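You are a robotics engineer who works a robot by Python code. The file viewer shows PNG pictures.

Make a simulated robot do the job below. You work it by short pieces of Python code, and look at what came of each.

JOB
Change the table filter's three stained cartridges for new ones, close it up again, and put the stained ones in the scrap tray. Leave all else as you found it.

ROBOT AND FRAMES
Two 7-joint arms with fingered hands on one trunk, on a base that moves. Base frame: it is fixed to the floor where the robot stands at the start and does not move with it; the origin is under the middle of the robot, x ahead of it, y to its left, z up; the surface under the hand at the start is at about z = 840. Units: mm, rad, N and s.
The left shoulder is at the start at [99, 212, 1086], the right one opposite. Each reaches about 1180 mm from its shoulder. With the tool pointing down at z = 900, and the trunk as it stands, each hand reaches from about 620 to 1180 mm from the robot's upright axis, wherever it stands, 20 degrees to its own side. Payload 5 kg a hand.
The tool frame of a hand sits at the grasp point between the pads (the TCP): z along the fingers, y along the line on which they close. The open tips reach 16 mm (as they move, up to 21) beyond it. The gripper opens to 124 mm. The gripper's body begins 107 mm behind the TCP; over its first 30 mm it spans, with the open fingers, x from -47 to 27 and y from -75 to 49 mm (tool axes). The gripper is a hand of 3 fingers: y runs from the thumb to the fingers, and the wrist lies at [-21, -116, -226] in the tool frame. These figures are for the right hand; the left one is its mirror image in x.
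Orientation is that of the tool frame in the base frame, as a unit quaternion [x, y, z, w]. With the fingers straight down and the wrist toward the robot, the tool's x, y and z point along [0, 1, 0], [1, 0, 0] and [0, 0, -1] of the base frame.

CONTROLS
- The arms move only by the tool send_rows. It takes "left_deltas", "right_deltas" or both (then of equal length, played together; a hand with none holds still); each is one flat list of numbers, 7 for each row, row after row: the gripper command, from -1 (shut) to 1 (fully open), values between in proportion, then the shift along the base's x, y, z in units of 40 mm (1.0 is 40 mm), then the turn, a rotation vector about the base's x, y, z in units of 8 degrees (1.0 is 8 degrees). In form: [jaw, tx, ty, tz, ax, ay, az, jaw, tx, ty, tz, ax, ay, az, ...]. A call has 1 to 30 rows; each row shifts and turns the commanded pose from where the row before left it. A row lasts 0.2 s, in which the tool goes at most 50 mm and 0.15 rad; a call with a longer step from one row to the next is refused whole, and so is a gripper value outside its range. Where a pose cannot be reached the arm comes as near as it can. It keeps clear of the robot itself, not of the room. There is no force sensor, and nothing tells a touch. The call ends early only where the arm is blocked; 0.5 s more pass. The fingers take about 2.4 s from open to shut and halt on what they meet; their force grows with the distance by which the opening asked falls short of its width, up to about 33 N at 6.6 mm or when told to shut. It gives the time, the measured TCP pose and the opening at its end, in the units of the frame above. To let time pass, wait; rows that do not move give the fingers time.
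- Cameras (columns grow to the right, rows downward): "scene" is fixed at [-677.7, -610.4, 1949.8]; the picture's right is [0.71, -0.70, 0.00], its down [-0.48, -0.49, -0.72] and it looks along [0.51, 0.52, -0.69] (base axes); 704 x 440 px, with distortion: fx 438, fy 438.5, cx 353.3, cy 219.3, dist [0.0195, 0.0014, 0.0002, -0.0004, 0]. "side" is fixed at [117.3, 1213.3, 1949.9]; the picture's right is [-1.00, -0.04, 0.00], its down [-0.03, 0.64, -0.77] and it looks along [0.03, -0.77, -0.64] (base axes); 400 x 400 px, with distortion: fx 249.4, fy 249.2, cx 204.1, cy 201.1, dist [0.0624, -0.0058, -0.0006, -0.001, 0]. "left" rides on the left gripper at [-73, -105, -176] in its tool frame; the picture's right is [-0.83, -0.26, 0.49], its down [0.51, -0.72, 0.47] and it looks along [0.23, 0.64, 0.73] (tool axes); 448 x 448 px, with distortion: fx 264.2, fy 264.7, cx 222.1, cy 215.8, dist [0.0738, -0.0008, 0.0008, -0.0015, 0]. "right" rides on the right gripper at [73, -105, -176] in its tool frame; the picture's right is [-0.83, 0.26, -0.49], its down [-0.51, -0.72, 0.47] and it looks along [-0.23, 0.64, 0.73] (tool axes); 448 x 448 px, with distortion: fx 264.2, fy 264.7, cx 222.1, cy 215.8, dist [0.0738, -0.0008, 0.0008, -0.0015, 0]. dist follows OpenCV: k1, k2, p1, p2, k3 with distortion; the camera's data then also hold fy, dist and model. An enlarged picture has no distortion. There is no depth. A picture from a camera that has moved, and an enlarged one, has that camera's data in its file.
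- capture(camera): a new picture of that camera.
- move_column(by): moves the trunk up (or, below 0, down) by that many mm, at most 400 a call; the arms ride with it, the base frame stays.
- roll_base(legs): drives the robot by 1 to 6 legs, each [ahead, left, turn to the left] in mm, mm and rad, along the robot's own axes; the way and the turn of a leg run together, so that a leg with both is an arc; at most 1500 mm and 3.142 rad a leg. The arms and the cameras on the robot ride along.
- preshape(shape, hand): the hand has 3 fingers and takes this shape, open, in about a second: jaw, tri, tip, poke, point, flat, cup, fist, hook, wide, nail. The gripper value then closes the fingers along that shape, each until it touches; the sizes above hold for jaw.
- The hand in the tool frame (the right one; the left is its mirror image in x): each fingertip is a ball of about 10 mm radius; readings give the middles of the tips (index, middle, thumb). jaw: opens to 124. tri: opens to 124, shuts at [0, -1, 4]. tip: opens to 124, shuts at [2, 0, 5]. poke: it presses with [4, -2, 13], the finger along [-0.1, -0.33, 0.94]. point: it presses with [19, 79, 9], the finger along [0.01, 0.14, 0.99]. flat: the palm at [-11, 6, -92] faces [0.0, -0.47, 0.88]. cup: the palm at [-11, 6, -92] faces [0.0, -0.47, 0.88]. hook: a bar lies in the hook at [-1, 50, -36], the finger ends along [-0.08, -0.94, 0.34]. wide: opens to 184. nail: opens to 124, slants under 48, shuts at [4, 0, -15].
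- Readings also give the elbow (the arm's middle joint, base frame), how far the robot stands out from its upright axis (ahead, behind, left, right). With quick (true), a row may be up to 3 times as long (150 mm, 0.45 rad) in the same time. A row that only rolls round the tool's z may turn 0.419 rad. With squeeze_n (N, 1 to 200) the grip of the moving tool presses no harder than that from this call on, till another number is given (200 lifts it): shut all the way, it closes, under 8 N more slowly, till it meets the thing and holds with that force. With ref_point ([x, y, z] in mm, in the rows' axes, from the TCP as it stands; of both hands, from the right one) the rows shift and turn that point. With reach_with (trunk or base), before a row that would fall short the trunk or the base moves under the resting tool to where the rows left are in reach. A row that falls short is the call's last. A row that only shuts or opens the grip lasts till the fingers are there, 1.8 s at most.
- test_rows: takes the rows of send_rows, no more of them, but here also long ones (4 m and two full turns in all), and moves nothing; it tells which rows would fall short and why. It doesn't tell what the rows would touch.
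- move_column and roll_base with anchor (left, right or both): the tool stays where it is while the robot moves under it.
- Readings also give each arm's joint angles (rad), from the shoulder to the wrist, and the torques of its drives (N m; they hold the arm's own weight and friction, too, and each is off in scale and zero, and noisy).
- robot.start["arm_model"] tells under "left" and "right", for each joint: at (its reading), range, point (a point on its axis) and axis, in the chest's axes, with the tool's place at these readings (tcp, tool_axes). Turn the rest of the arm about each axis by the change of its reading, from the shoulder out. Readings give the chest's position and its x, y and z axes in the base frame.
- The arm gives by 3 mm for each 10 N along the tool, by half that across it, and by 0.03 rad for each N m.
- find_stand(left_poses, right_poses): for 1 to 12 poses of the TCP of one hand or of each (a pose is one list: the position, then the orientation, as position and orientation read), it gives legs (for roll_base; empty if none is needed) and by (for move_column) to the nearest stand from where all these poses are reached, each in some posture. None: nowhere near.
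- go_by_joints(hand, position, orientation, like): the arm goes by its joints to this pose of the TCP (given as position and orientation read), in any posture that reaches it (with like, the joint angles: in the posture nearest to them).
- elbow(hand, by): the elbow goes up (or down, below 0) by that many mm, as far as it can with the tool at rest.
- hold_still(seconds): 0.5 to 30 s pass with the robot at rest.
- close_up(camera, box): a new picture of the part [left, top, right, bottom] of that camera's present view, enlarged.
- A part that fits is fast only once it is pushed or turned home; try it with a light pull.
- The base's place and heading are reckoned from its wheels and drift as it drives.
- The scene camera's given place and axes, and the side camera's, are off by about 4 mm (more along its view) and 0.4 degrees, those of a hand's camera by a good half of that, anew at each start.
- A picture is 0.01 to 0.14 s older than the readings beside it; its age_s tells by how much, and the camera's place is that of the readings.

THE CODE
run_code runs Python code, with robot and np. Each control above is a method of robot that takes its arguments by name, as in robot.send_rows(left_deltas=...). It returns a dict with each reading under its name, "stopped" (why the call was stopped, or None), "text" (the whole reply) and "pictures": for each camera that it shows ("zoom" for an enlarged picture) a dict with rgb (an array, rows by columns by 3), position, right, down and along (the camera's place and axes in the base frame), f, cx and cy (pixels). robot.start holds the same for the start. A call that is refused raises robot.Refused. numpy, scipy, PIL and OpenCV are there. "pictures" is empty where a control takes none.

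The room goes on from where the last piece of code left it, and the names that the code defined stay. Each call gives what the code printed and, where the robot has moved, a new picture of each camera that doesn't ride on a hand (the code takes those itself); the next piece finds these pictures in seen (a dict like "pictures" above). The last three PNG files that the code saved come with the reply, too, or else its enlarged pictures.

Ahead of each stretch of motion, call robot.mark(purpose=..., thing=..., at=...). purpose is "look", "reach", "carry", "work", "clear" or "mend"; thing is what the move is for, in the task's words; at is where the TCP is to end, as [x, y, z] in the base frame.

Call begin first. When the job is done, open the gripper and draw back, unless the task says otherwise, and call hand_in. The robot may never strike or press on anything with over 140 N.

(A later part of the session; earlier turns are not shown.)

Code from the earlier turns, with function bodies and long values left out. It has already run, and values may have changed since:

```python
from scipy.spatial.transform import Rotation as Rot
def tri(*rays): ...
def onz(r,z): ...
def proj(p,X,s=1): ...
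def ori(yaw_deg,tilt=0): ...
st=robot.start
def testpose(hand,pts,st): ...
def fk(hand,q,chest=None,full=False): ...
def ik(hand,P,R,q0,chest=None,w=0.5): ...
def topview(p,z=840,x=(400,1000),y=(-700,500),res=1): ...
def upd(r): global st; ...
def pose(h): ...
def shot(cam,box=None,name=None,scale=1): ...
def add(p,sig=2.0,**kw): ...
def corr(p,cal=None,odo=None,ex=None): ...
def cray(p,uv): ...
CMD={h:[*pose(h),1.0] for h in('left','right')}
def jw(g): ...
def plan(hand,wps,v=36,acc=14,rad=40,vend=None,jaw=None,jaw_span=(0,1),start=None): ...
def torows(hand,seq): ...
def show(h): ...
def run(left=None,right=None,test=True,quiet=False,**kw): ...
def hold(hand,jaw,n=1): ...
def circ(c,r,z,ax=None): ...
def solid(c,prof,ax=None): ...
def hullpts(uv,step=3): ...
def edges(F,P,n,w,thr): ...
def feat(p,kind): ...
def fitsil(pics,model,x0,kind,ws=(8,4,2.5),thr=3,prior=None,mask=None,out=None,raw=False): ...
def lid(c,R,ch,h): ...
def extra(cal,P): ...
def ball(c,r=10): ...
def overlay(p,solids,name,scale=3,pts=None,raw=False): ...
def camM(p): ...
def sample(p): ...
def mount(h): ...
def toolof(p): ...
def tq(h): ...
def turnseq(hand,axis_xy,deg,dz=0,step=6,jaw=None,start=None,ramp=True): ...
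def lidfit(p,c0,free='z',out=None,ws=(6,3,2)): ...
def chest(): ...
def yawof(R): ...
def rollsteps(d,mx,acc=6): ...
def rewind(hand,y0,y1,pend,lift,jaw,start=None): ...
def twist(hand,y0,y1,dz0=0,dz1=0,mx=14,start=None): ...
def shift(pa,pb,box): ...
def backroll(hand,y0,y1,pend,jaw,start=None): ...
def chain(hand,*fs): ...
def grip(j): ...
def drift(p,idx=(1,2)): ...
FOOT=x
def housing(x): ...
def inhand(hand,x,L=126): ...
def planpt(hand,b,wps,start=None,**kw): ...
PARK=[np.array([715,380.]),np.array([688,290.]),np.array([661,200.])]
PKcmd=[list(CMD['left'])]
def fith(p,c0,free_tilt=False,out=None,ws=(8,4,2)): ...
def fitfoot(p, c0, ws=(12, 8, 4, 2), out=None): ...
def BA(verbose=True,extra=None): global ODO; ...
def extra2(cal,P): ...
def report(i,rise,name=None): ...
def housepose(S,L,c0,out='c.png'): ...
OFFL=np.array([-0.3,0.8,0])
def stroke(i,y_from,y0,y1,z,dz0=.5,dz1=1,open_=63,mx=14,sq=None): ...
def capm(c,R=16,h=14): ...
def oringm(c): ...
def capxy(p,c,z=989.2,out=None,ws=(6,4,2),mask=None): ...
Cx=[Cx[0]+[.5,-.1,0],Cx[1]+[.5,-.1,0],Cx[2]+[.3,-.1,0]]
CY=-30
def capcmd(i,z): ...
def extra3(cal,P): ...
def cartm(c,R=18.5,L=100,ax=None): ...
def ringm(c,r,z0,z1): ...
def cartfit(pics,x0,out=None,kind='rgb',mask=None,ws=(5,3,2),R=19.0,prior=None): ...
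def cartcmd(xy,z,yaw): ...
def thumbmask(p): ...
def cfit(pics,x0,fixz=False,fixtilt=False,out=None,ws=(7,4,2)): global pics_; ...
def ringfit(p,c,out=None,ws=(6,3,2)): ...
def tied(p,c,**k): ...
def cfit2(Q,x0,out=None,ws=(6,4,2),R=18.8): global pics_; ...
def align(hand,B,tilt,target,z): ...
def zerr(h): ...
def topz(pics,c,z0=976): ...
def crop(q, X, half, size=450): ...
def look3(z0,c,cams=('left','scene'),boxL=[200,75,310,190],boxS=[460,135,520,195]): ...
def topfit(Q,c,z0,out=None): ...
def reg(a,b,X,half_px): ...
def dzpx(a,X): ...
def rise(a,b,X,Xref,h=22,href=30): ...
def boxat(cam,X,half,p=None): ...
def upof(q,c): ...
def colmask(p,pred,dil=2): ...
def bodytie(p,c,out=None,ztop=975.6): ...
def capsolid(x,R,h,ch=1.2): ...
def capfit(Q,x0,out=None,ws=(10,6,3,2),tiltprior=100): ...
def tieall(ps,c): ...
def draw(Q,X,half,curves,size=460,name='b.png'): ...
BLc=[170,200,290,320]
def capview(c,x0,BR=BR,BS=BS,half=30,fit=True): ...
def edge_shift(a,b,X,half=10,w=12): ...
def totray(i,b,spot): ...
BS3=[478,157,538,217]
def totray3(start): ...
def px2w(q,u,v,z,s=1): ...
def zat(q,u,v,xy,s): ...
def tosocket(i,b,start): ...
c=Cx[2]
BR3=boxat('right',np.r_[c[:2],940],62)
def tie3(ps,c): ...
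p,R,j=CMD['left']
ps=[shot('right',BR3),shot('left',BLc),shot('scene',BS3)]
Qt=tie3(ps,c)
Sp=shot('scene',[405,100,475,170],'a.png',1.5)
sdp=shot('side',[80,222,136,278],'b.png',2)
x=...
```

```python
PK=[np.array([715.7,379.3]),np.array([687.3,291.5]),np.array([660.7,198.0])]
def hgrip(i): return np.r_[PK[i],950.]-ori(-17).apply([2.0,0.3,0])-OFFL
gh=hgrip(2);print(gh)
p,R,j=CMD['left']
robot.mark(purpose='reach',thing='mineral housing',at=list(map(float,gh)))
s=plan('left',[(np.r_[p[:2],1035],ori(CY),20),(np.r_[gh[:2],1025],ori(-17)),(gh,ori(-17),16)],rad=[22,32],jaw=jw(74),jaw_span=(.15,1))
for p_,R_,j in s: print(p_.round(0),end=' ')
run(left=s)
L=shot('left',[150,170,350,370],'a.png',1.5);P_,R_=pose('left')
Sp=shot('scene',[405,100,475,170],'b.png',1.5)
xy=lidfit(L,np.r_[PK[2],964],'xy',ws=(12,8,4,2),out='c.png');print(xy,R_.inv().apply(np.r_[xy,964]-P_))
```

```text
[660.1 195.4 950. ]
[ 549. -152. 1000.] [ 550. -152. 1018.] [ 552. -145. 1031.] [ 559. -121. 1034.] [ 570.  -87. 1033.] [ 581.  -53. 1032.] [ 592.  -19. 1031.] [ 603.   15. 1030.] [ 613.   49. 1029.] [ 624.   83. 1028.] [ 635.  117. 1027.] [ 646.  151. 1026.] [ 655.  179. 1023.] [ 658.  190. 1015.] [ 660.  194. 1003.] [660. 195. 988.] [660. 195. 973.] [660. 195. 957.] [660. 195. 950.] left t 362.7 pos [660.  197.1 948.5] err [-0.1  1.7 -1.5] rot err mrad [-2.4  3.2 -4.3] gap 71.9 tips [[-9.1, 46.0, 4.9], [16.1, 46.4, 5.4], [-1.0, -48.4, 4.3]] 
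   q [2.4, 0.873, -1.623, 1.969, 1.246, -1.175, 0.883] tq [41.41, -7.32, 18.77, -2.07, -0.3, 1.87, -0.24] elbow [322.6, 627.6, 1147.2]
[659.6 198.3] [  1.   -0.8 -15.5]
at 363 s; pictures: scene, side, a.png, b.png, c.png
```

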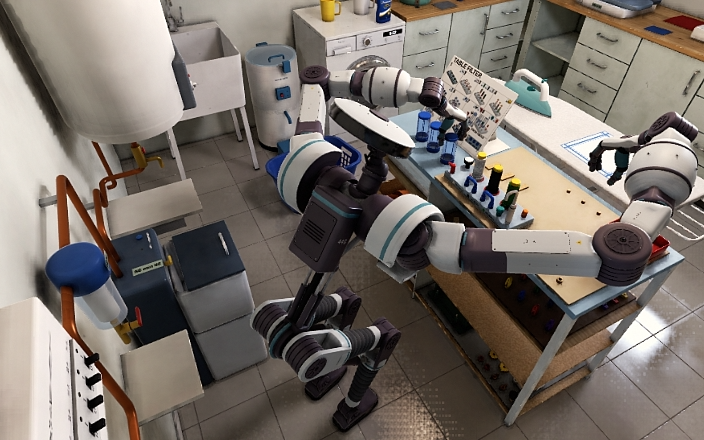

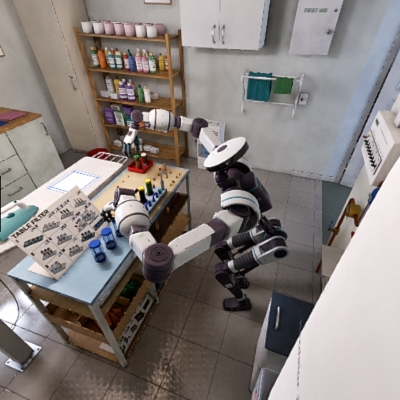

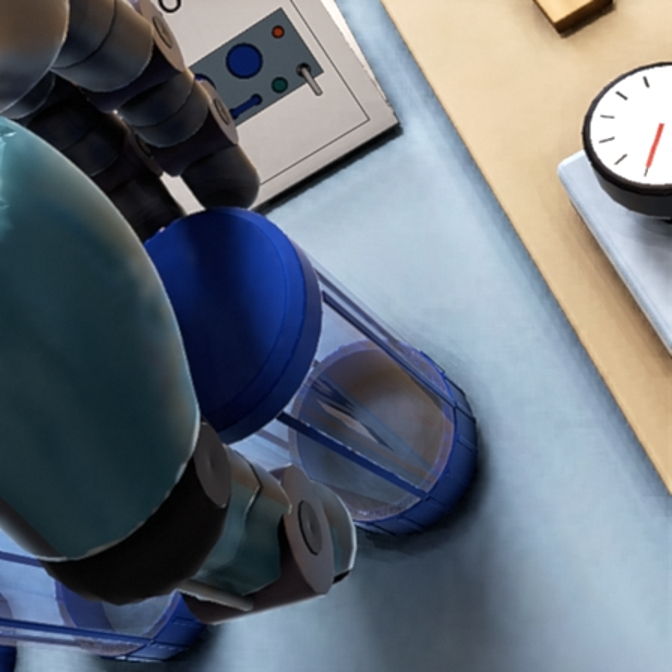

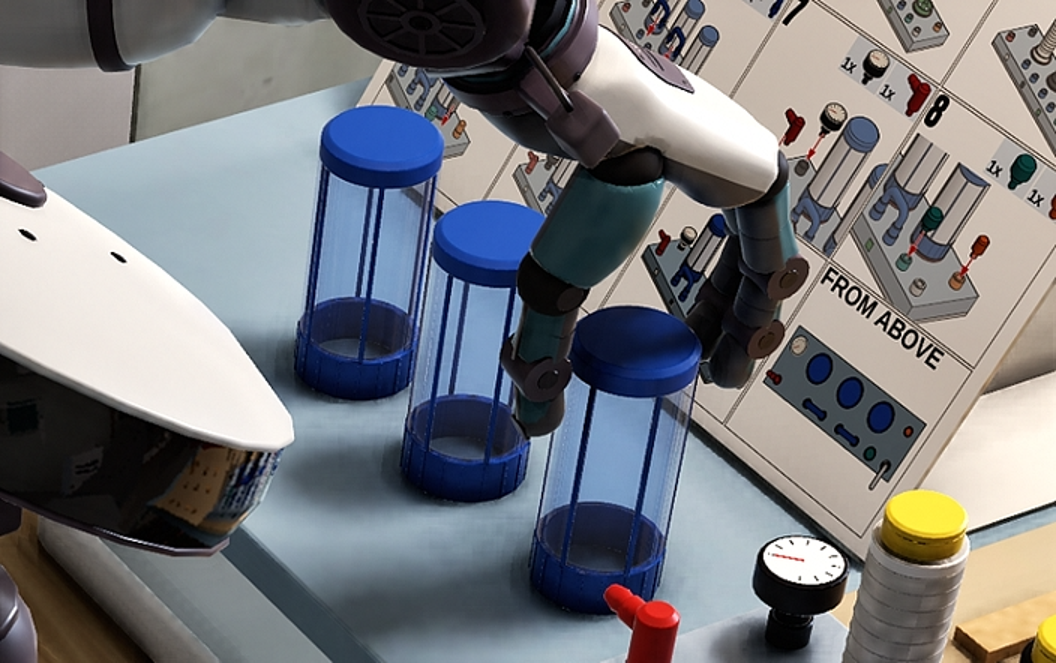

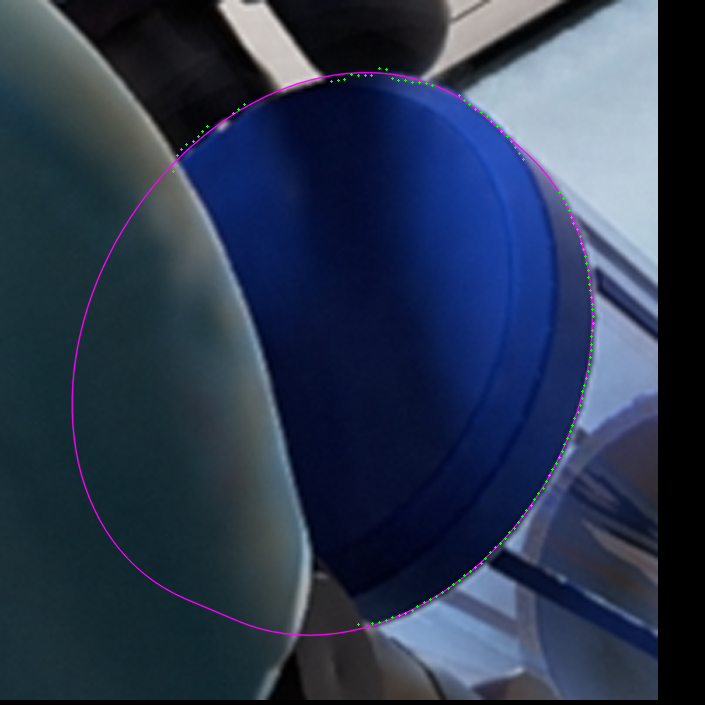

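```python
bh=np.array([1.5,-0.3,112.])
def hpath(i,yaw,start):
    B0=start[0]+start[1].apply(bh);c=Cx[i];d=c[:2]-B0[:2];u=d/np.linalg.norm(d)
    wps=[(np.r_[B0[:2],985],start[1],26),(np.r_[B0[:2]+u*70,1022],ori(-10)),(np.r_[c[:2],1022],ori(yaw),32),(np.r_[c[:2],999],ori(yaw),12)]
    return planpt('left',bh,wps,rad=[45,35,14],start=start,acc=12)
robot.mark(purpose='carry',thing='mineral housing onto station 3',at=[float(Cx[2][0]),float(Cx[2][1]),1001.])
run(left=chain('left',grip(-1),grip(-1)),squeeze_n=20)
assert 44<st['left_finger_gap']<57
s=hpath(2,58,CMD['left'])
for p,R,j in s: print((p+R.apply(bh)).round(0),round(yawof(R)),end=' ')
run(left=s)
c=Cx[2]
Rh=shot('right',boxat('right',np.r_[c[:2],1010],100),'a.png',1.5)
Lh=shot('left',[150,170,350,370],'b.png',1.5)
Sh=shot('scene',[470,110,570,220],'c.png',1.5)
```

```text
left t 364.4 pos [659.2 196.7 948.9] err [-0.9  1.3 -1.1] rot err mrad [-2.4  3.2 -4.3] gap 47.0 tips [[-9.4, 32.1, 4.4], [15.6, 33.1, 5.0], [-0.5, -34.6, 3.3]] 
   q [2.4, 0.873, -1.623, 1.969, 1.246, -1.175, 0.883] tq [39.67, -6.29, 18.22, -1.57, -0.19, 1.68, -0.15] elbow [322.6, 627.6, 1147.2]
[660. 197. 844.] -17 [660. 197. 860.] -17 [660. 197. 885.] -17 [660. 197. 910.] -17 [660. 197. 935.] -17 [660. 196. 959.] -17 [658. 189. 980.] -17 [652. 171. 999.] -14 [ 643.  142. 1014.] -11 [ 636.  116. 1021.] -7 [ 628.   92. 1022.] -1 [ 621.   68. 1022.] 5 [ 613.   44. 1022.] 11 [ 606.   19. 1022.] 17 [ 598.   -5. 1022.] 23 [ 591.  -29. 1022.] 29 [ 584.  -53. 1022.] 35 [ 576.  -77. 1022.] 40 [ 569. -101. 1022.] 46 [ 562. -125. 1022.] 52 [ 556. -143. 1021.] 57 [ 554. -148. 1015.] 58 [ 554. -149. 1005.] 58 [ 554. -149.  999.] 58 left t 369.6 pos [ 555.5 -151.  1111.2] err [-0.1 -1.1  0.2] rot err mrad [ 3.3 -3.  -4.7] gap 45.7 tips [[-9.4, 32.1, 4.4], [16.3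, 32.3, 4.2], [-0.5, -34.6, 3.3]] 
   q [2.784, -0.106, -1.693, 1.398, 1.737, -1.998, 2.37] tq [42.65, 7.3, 13.72, -9.89, -0.65, 0.03, -0.06] elbow [391.3, 198.9, 1342.4]
at 370 s; pictures: scene, side, a.png, b.png, c.png
```

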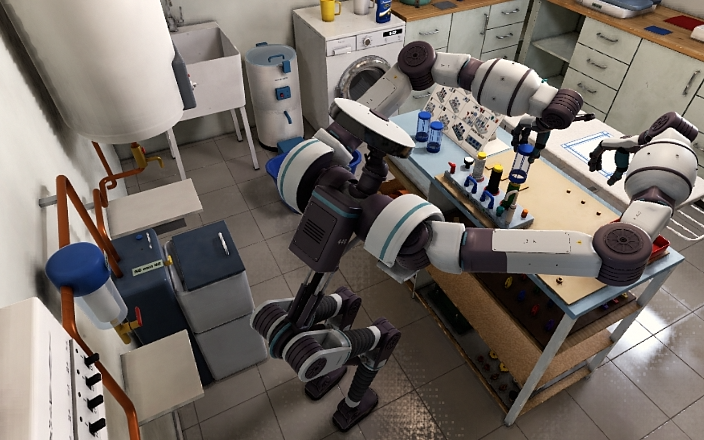

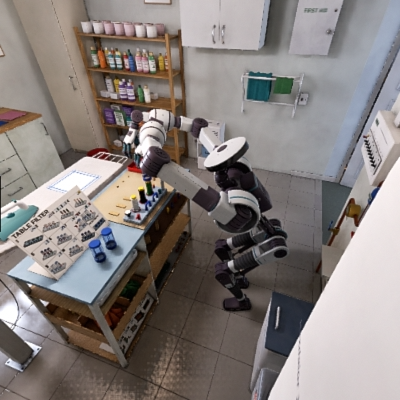

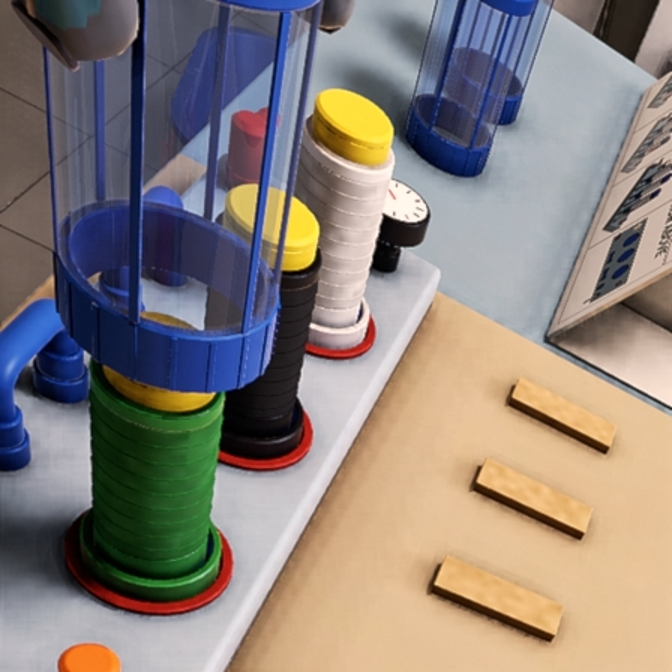

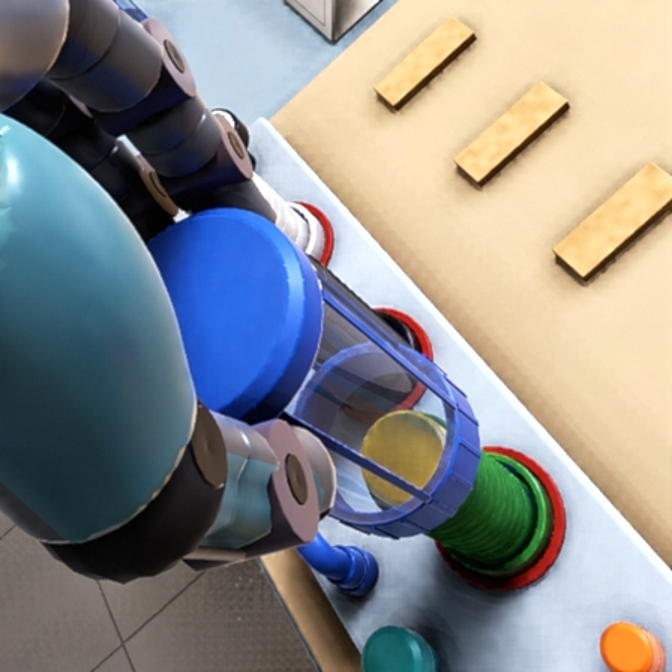

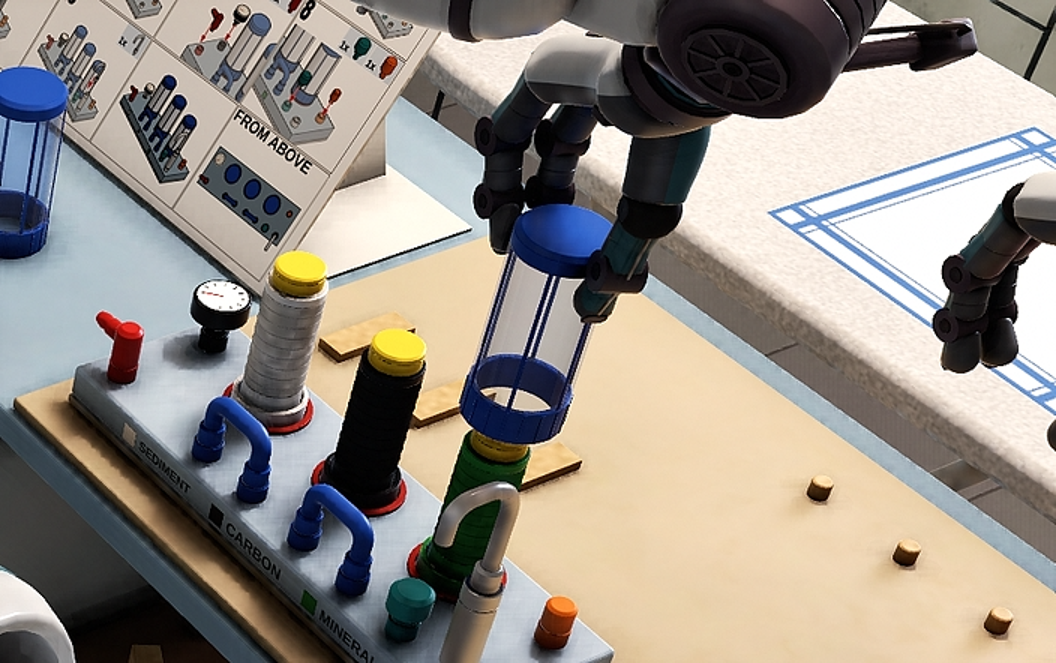

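```python
def hfit(Q,x0,out='a.png',ws=(10,6,4,2),lids=None):
    x0=np.array(x0,float);ups=[]
    for q in Q:
        u=proj(q,x0[:3]+[0,0,-100])[0]-proj(q,x0[:3]+[0,0,-126])[0];ups.append(u/np.linalg.norm(u))
    def blue(q,P,n,k):
        u=np.round(P-n*k*2.5).astype(int);W,H=q['rgb'].shape[1::-1];ins=(u[:,0]>8)&(u[:,0]<W-8)&(u[:,1]>8)&(u[:,1]<H-8)
        u=np.clip(u,0,[W-1,H-1]);a=q['rgb'][u[:,1],u[:,0]].astype(float)
        return ins&(a[:,2]>1.7*a[:,0])&(a[:,2]>1.35*a[:,1])&(a[:,2]>35)
    def mask(i,j,P,n):
        q=Q[i];k=q['f']/np.linalg.norm(q['position']-x0[:3]);m=blue(q,P,n,k)
        if j==0 and lids is not None and not lids[i]: return m&False
        return m&((n@ups[i]<0.2) if j==1 else (n@ups[i]>-0.2) if q['cam']!='left' else True)
    x,m,n=fitsil(Q,lambda x,i:housing(x),x0,'blue',ws=ws,mask=mask,raw=True,out=out,prior=lambda x:x[3:5]/100)
    B=x[:3]+Rot.from_rotvec([x[3]/1000,x[4]/1000,0]).apply([0,0,-126])
    print('housing top',x[:3].round(1),'tilt',x[3:5].round(1),'bottom',B.round(1),'res',round(m,2),n);return x,B
Sh=shot('scene',[490,130,550,205])
ps=[Rh,Lh,Sh];Qt=tie3(ps,c)
for p,q in zip(ps,Qt): print(p['cam'],q['position']-corr(p)['position'])
x,B=hfit(Qt,[554,-149.5,1125,0,0],lids=[0,1,1])
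x,B=hfit(Qt,x,ws=(5,3,2),lids=[0,1,1]);print(B[:2]-c[:2])
```

```text
right [ 1.8 -1.5  0. ]
left [2.  0.9 0. ]
scene [-0.9 -0.4  0. ]
housing top [ 555.8 -149.1 1124.3] tilt [-4.5 -5.7] bottom [ 556.6 -149.6  998.3] res 0.57 405
housing top [ 555.9 -149.  1124.3] tilt [-4.8 -5.4] bottom [ 556.5 -149.6  998.3] res 0.58 404
[ 2.4 -0.3]
at 370 s; pictures: a.png
```

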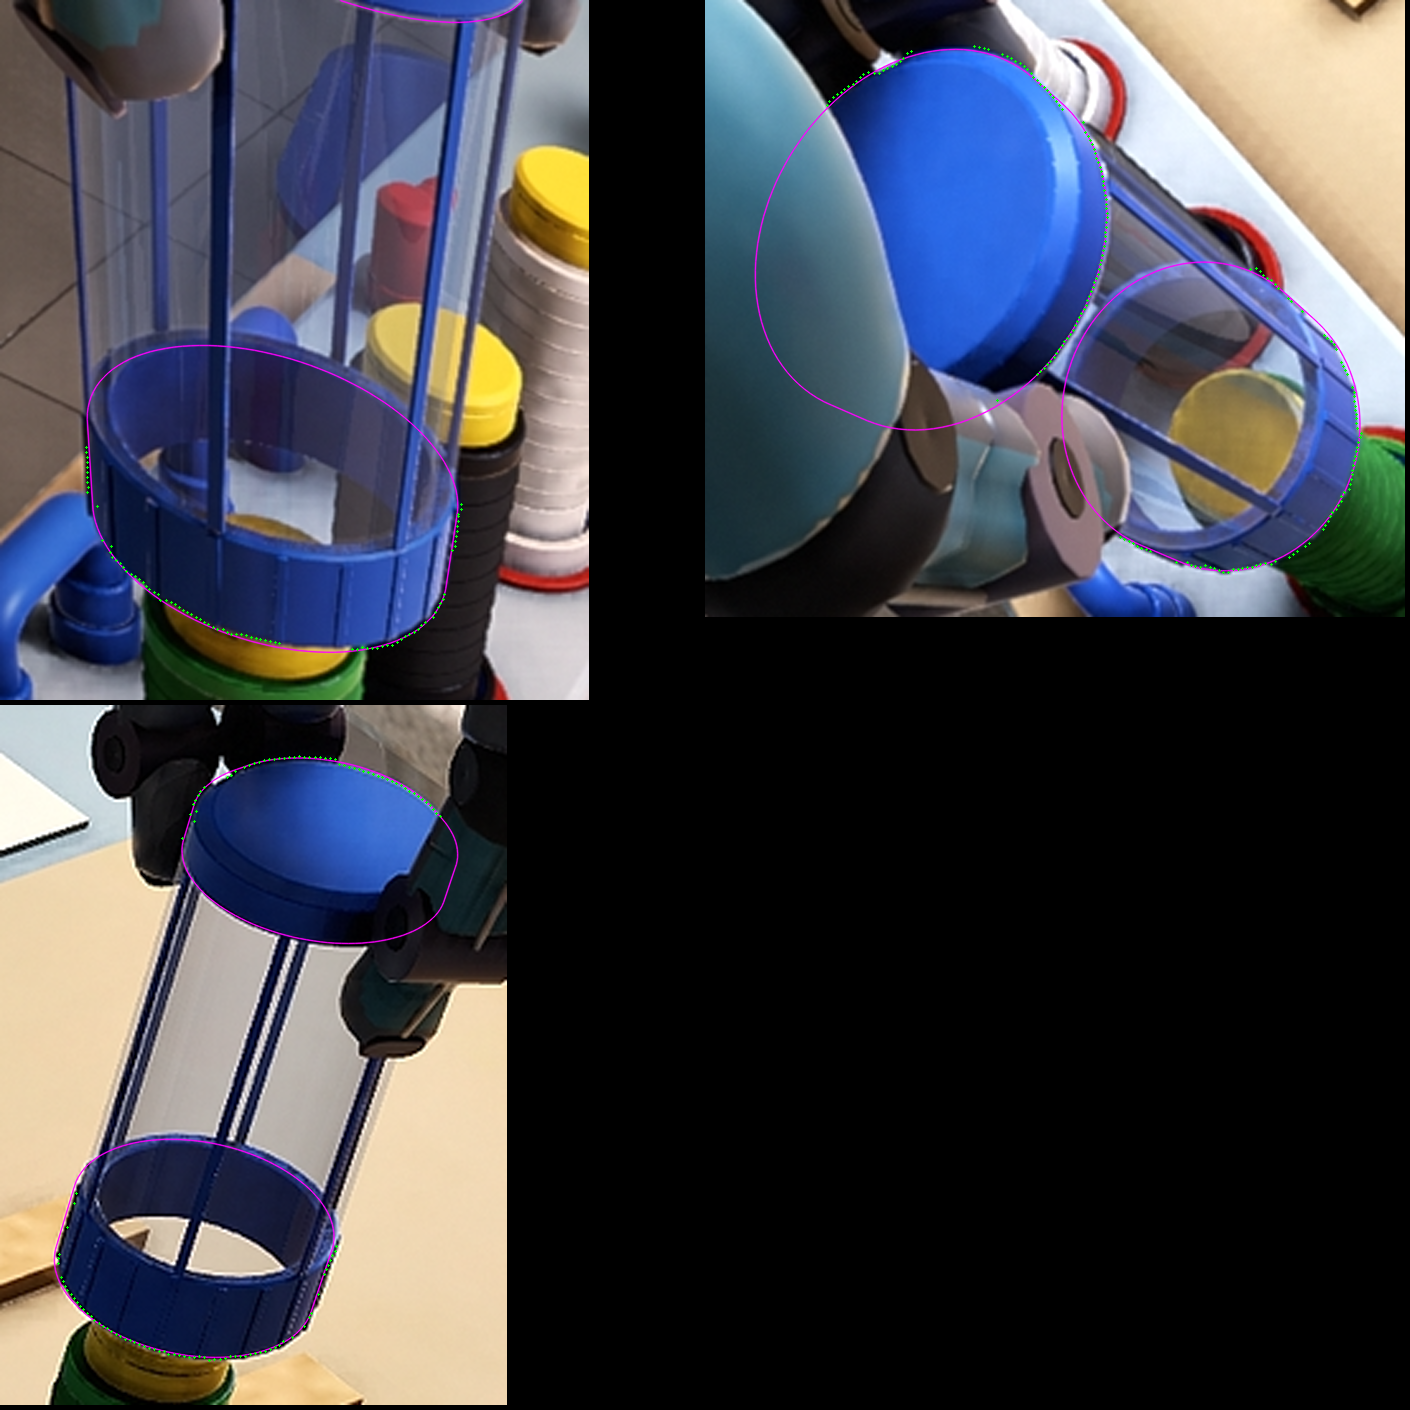

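```python
pa,Ra=align('left',B,x[3:5]*0.5,c[:2]+[0.5,0],896.5)
s=plan('left',[(pa+[0,0,92],Ra,8),(pa,Ra,18)],v=18,acc=7,rad=2)
run(left=s)
BRh3=boxat('right',np.r_[c[:2],945],85)
Rh=shot('right',BRh3);Lh=shot('left',[150,170,350,370]);Sh=shot('scene',BS3)
ps=[Rh,Lh,Sh];Qt=tie3(ps,c)
for p,q in zip(ps,Qt): print(p['cam'],q['position']-corr(p)['position'])
x,B=hfit(Qt,[*c[:2],1022.5,0,0])
x,B=hfit(Qt,x,ws=(5,3,2));print(B[:2]-c[:2])
```

```text
left t 371.8 pos [ 554.6 -150.2 1007.9] err [ 0.6 -0.2 -1.3] rot err mrad [ 0.9 -5.7 -4.7] gap 45.4 tips [[-9.4, 32.1, 4.4], [16.3, 32.3, 4.2], [0.2, -35.5, 4.3]] 
   q [2.639, -0.099, -1.712, 1.499, 1.641, -1.963, 2.491] tq [44.51, 6.09, 16.35, -7.34, -0.43, -0.4, -0.23] elbow [423.2, 201.0, 1279.0]
right [ 1.4 -1.6  0. ]
left [0.1 1.  0. ]
scene [-0.9 -0.4  0. ]
housing top [ 555.6 -148.4 1023.4] tilt [-13.6   9.5] bottom [ 554.4 -150.1  897.5] res 0.58 489
housing top [ 555.6 -148.4 1023.4] tilt [-13.7   9.4] bottom [ 554.4 -150.1  897.4] res 0.58 490
[ 0.2 -0.7]
at 372 s; pictures: scene, side, a.png
```

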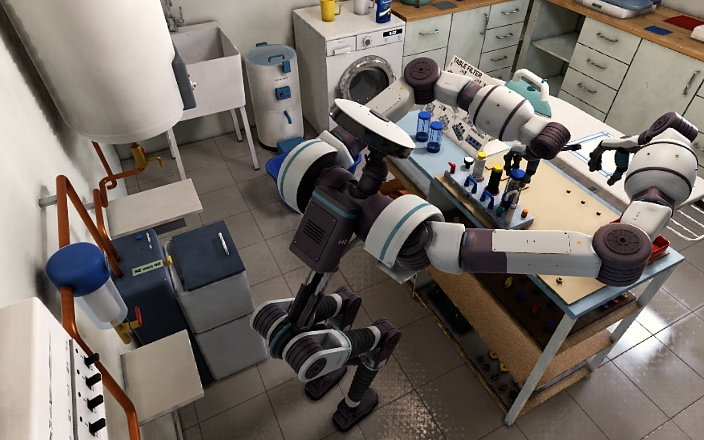

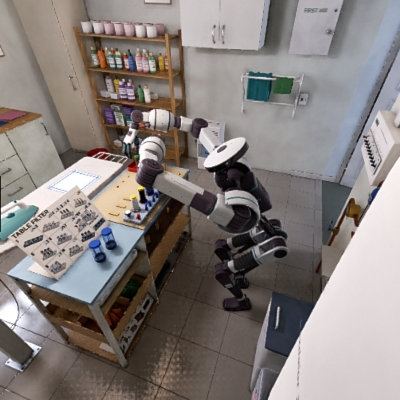

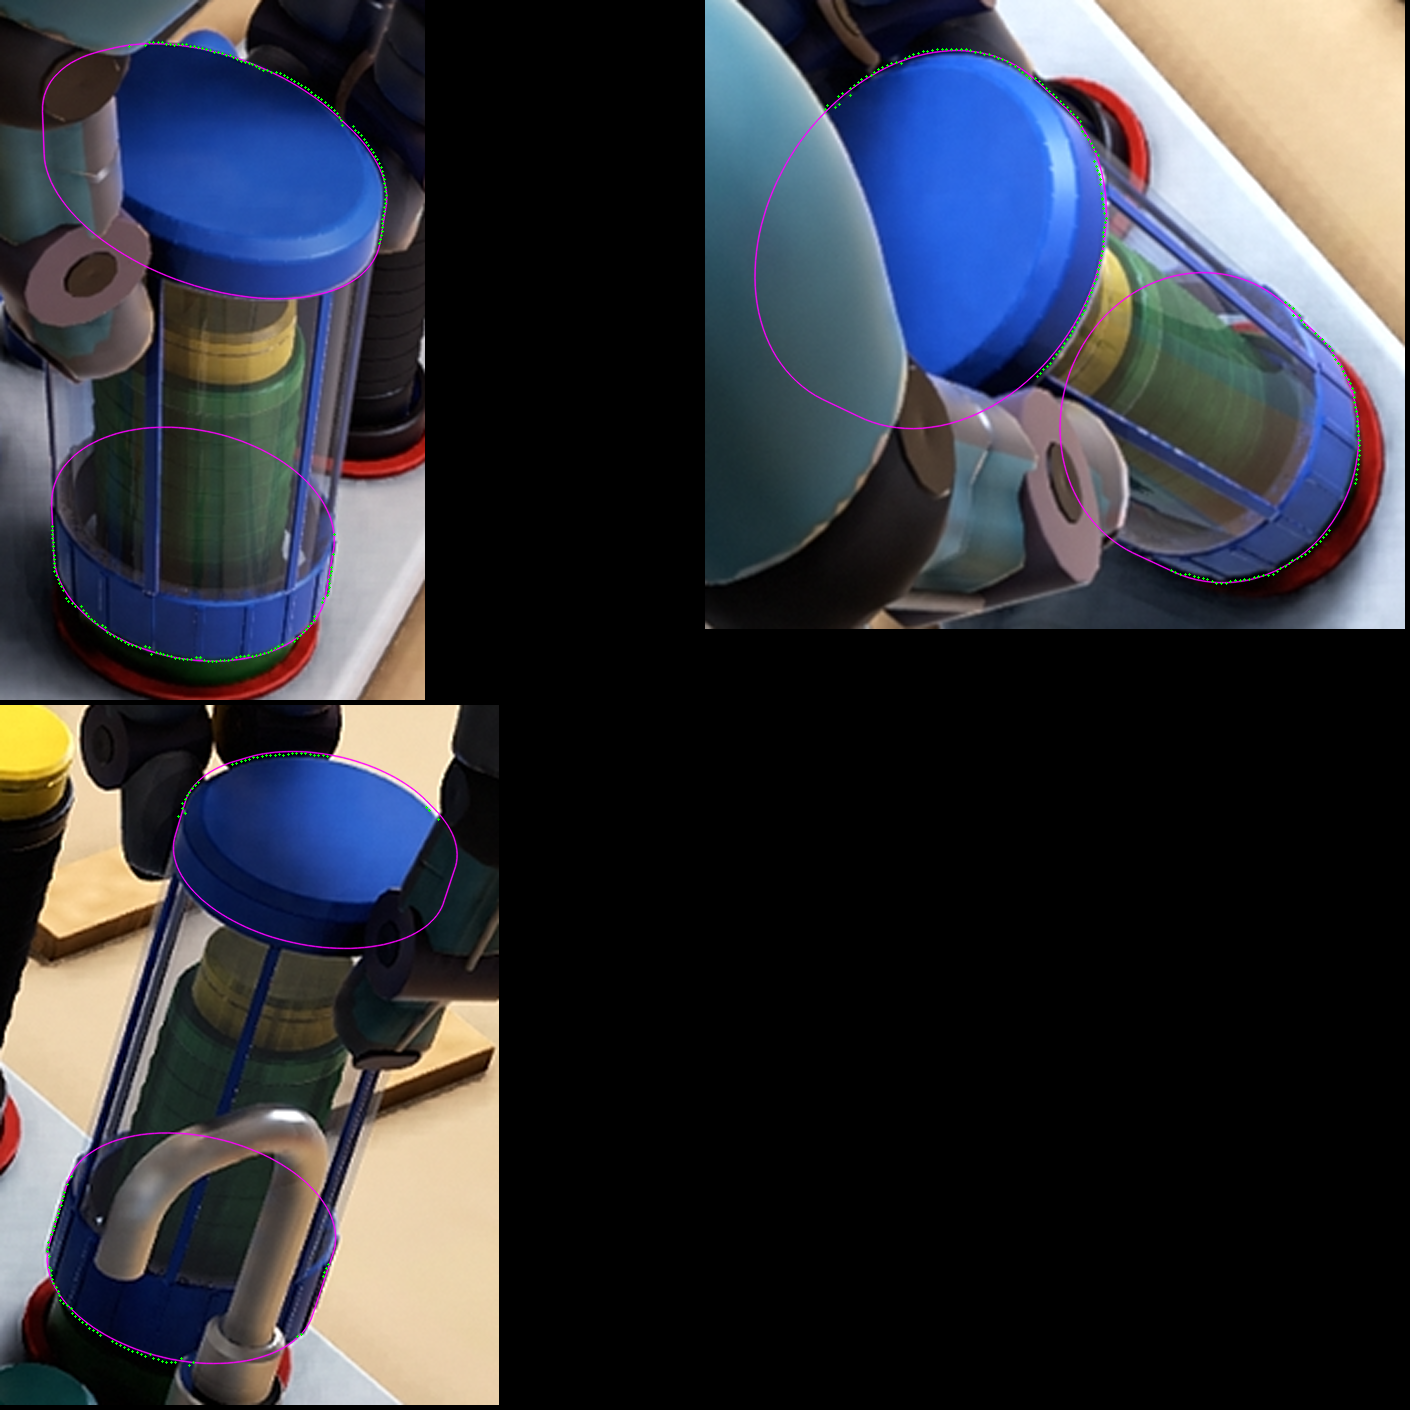

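```python
pa,Ra=align('left',B,x[3:5]*0.5,c[:2]+[0,-0.2],885.5)
robot.mark(purpose='work',thing='mineral housing: set on its thread',at=list(map(float,pa)))
run(left=plan('left',[(pa,Ra)],v=4,acc=3))
Rh=shot('right',BRh3);Lh=shot('left',[150,170,350,370]);Sh=shot('scene',BS3)
ps=[Rh,Lh,Sh];Qt=[corr(p) for p in ps]
for q,d in zip(Qt,([1.2,-1.5,0],[0.1,.8,0],[-.9,-.4,0])): q['position']=q['position']+d
x,B=hfit(Qt,[*c[:2],1015,0,0])
x,B=hfit(Qt,x,ws=(5,3,2));print(B[:2]-c[:2])
z,S=report(2,9)
```

```text
left t 373.0 pos [ 552.9 -151.3 1001.3] err [-0.4 -1.1  4. ] rot err mrad [-1.6 -0.2 -5.3] gap 44.7 tips [[-9.4, 32.1, 4.4], [14.7, 32.3, 5.8], [-1.2, -35.9, 4.1]] 
   q [2.628, -0.103, -1.719, 1.503, 1.634, -1.963, 2.496] tq [38.67, 1.54, 13.91, -2.72, 0.85, 0.36, -0.5] elbow [426.7, 197.7, 1274.4]
housing top [ 554.  -148.6 1015.1] tilt [-9.   5.3] bottom [ 553.3 -149.7  889.1] res 0.53 439
housing top [ 554.  -148.6 1015. ] tilt [-9.   5.3] bottom [ 553.3 -149.7  889.1] res 0.54 434
[-0.8 -0.3]
t 373.0 rise 9.22 (expected 9.00) err [-0.4 -1.1  4. ] rot [-1.6 -0.2 -5.3] gap 44.7 q5,6 [-1.963, 2.496] tq [38.67, 1.54, 13.91, -2.72, 0.85, 0.36, -0.5]
at 373 s; pictures: scene, side, a.png
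```

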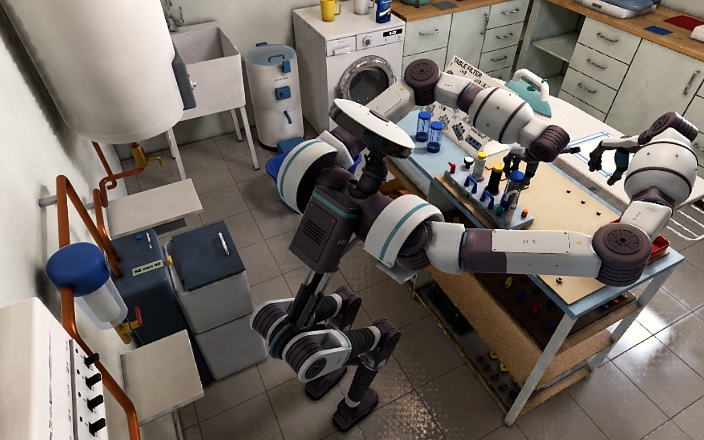

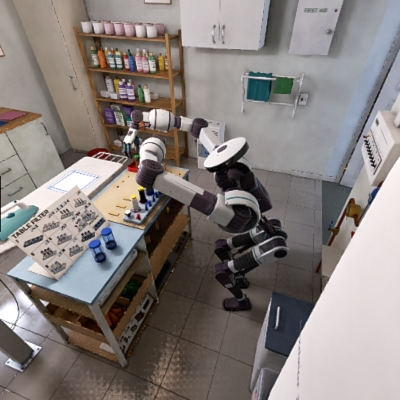

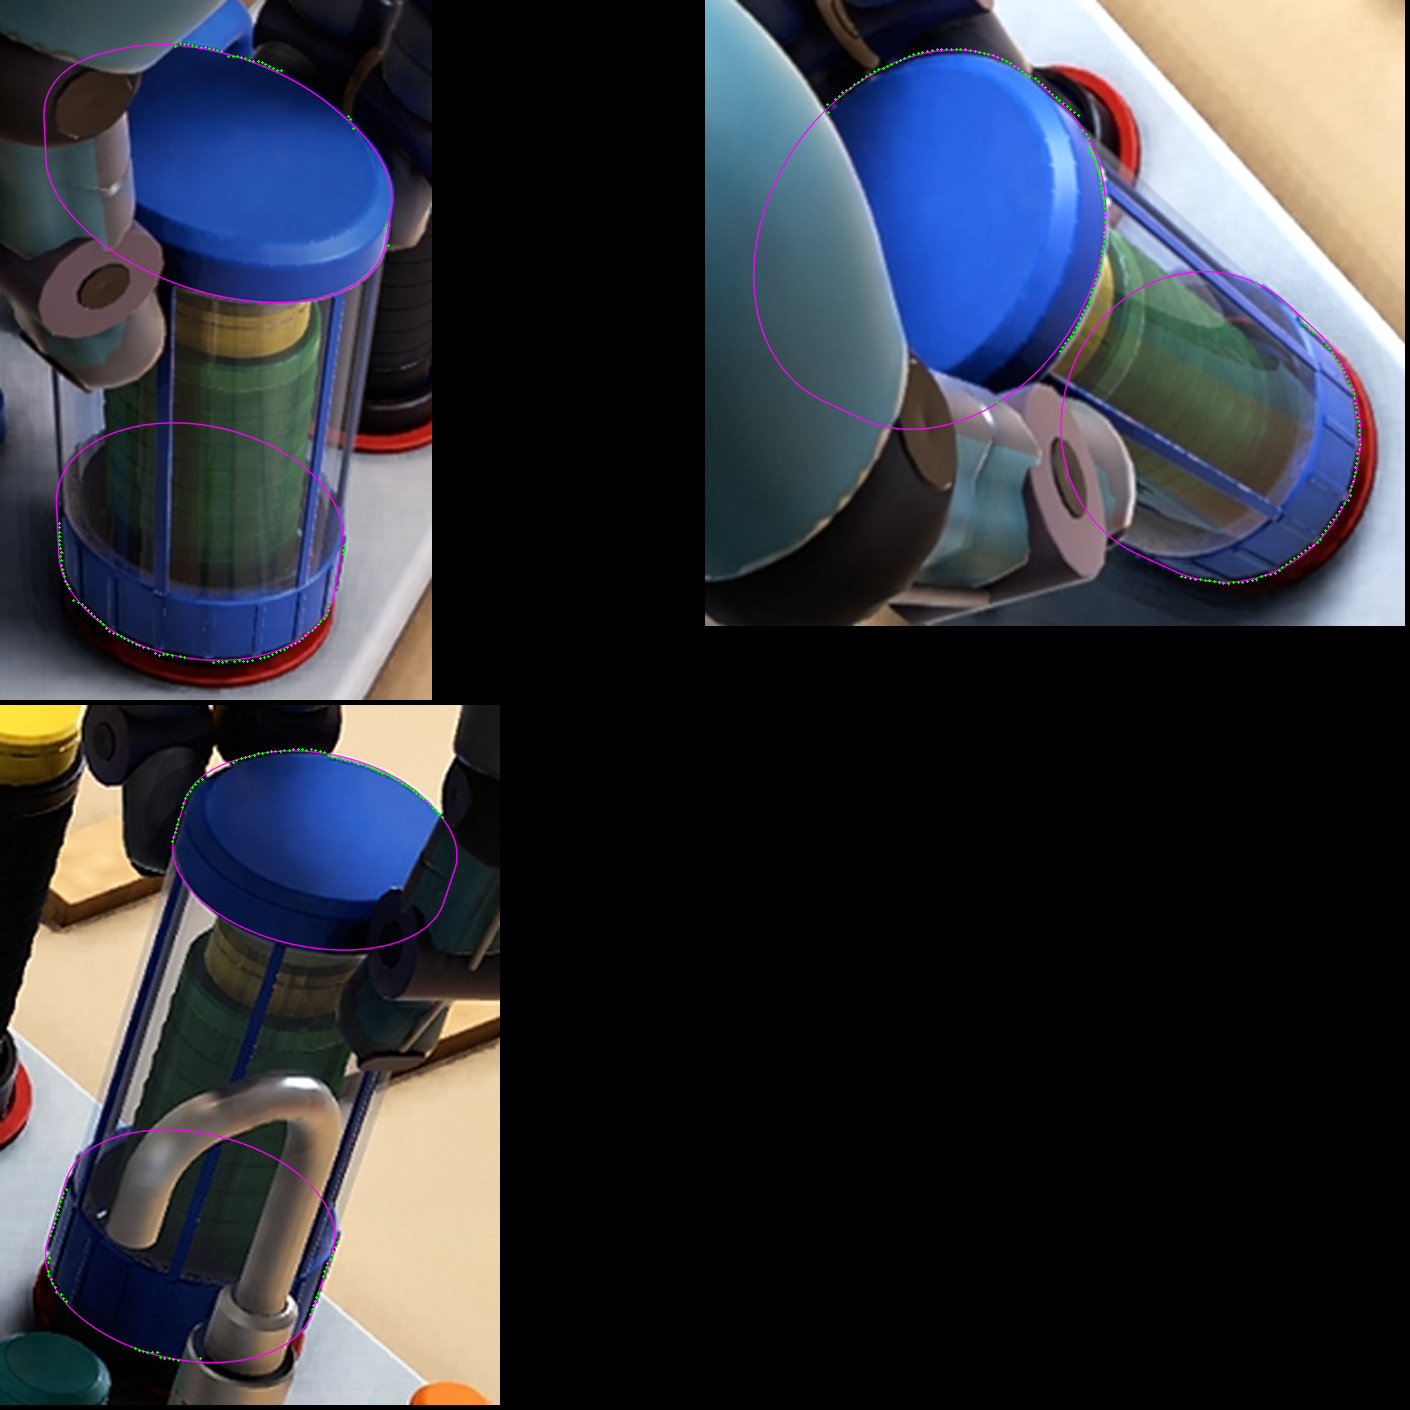

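```python
def firsttwist(i,y0,y1,dz=-0.5,mx=12):
    p0,R0,j=CMD['left'];A=np.r_[Cx[i][:2],p0[2]]-OFFL
    w=rollsteps(y1-y0,mx,3);cs=np.cumsum(w);out=[]
    e=(p0-A)*0.5
    for a in cs:
        f=a/cs[-1];Rz=Rot.from_euler('z',a,degrees=True)
        out.append((A+(p0-A-e)*(1-f)+Rz.apply(e)+[0,0,dz*f],Rz*R0,j))
    return out
robot.mark(purpose='work',thing='mineral housing: screw on',at=[float(Cx[2][0]),float(Cx[2][1]),992.])
s=firsttwist(2,58,-110)
run(left=s,squeeze_n=24)
z,S=report(2,7.8,'a.png')
Rh=shot('right',BRh3,'b.png',1.5)
```

```text
left t 376.9 pos [ 552.3 -149.7  998.5] err [-2.7  0.4  1.7] rot err mrad [-0.7 -0.3 -0.6] gap 44.5 tips [[-10.1, 31.7, 5.4], [15.1, 30.8, 3.7], [-1.2, -35.9, 4.1]] 
   q [2.244, 0.23, -1.339, 1.531, 1.977, -1.272, -0.623] tq [48.25, -2.01, 17.18, -2.54, -0.12, 2.17, -0.64] elbow [465.9, 357.9, 1117.3]
t 376.9 rise 7.84 (expected 7.80) err [-2.7  0.4  1.7] rot [-0.7 -0.3 -0.6] gap 44.5 q5,6 [-1.272, -0.623] tq [48.25, -2.01, 17.18, -2.54, -0.12, 2.17, -0.64]
at 377 s; pictures: scene, side, a.png, b.png
```

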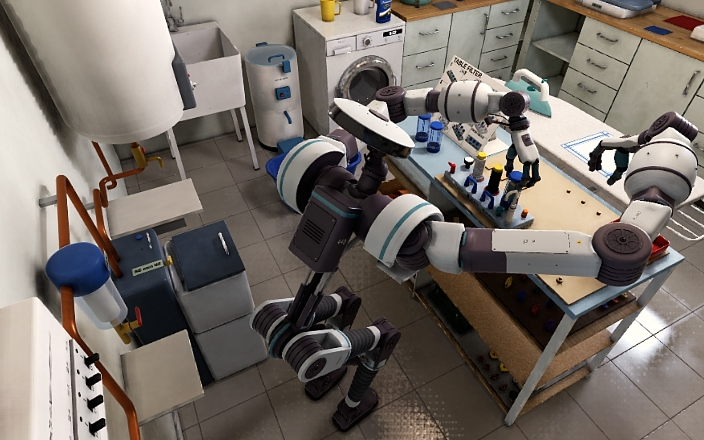

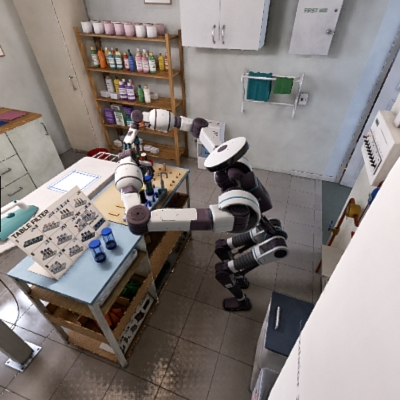

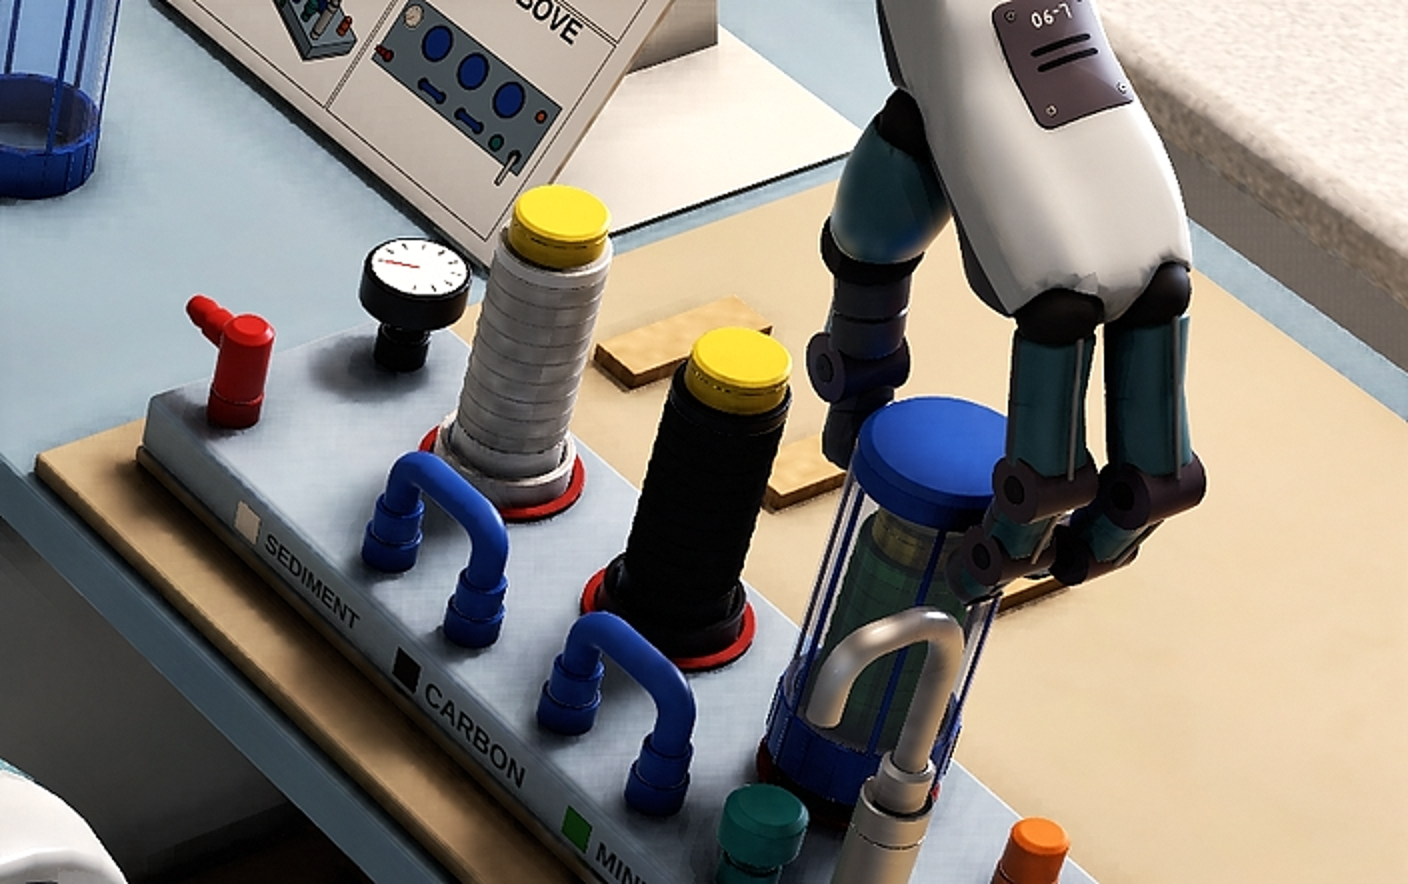

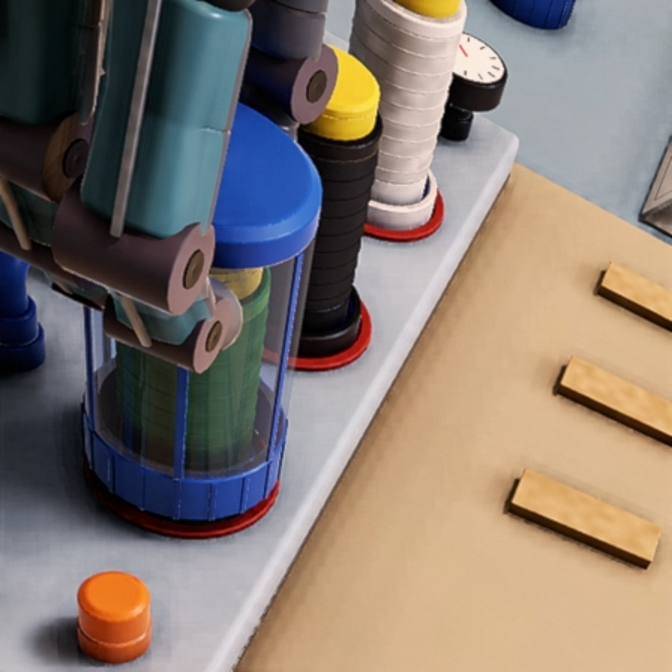

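```python
def screw(i,rise,y0,y1,n,stop=1.2):
    for k in range(n):
        d=(y0-y1)/120
        if rise-d<stop-1.0: break
        r=stroke(i,yawof(CMD['left'][1]),y0,y1,992+rise,dz0=-.8,dz1=-.8,sq=24)
        if r is None or r.get('stopped'): print('halt');break
        z,S=report(i,rise-d)
        if abs(z-(rise-d))>0.5: rise=z;print('unexpected');break
        rise=z
    return rise
rise3=screw(2,7.84,58,-110,5)
z,S=report(2,rise3,'a.png')
```

```text
t 384.9 rise 6.54 (expected 6.44) err [-1.6  1.4  0.3] rot [-6.3 -0.9 -0.6] gap 46.1 q5,6 [-1.278, -0.621] tq [50.33, -3.05, 20.9, -2.83, 0.55, 2.54, -0.28]
t 393.1 rise 5.15 (expected 5.14) err [-2.1  1.6 -0.3] rot [-2.7 -3.6 -0.6] gap 44.9 q5,6 [-1.274, -0.623] tq [50.4, -2.33, 18.94, -2.92, 0.19, 2.56, -0.52]
t 400.9 rise 3.79 (expected 3.75) err [-2.3  1.3 -0. ] rot [-2.7 -3.6 -0.6] gap 45.3 q5,6 [-1.267, -0.627] tq [47.84, -3.88, 18.01, -1.98, 0.54, 2.28, -0.49]
t 409.1 rise 2.39 (expected 2.39) err [-1.4  0.8 -0.3] rot [-0.7 -3.9 -8.9] gap 45.0 q5,6 [-1.267, -0.634] tq [48.34, -1.06, 19.25, -1.83, 0.65, 2.25, -0.45]
t 417.0 rise 1.01 (expected 0.99) err [-1.4  0.9 -0.3] rot [-4.3 -1.3 -8.9] gap 43.4 q5,6 [-1.278, -0.632] tq [51.14, -1.25, 20.2, -1.78, -0.08, 2.82, -0.57]
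t 417.0 rise 1.03 (expected 1.01) err [-1.4  0.9 -0.3] rot [-4.3 -1.3 -8.9] gap 43.4 q5,6 [-1.278, -0.632] tq [51.14, -1.25, 20.2, -1.78, -0.08, 2.82, -0.57]
at 417 s; pictures: scene, side, a.png
```

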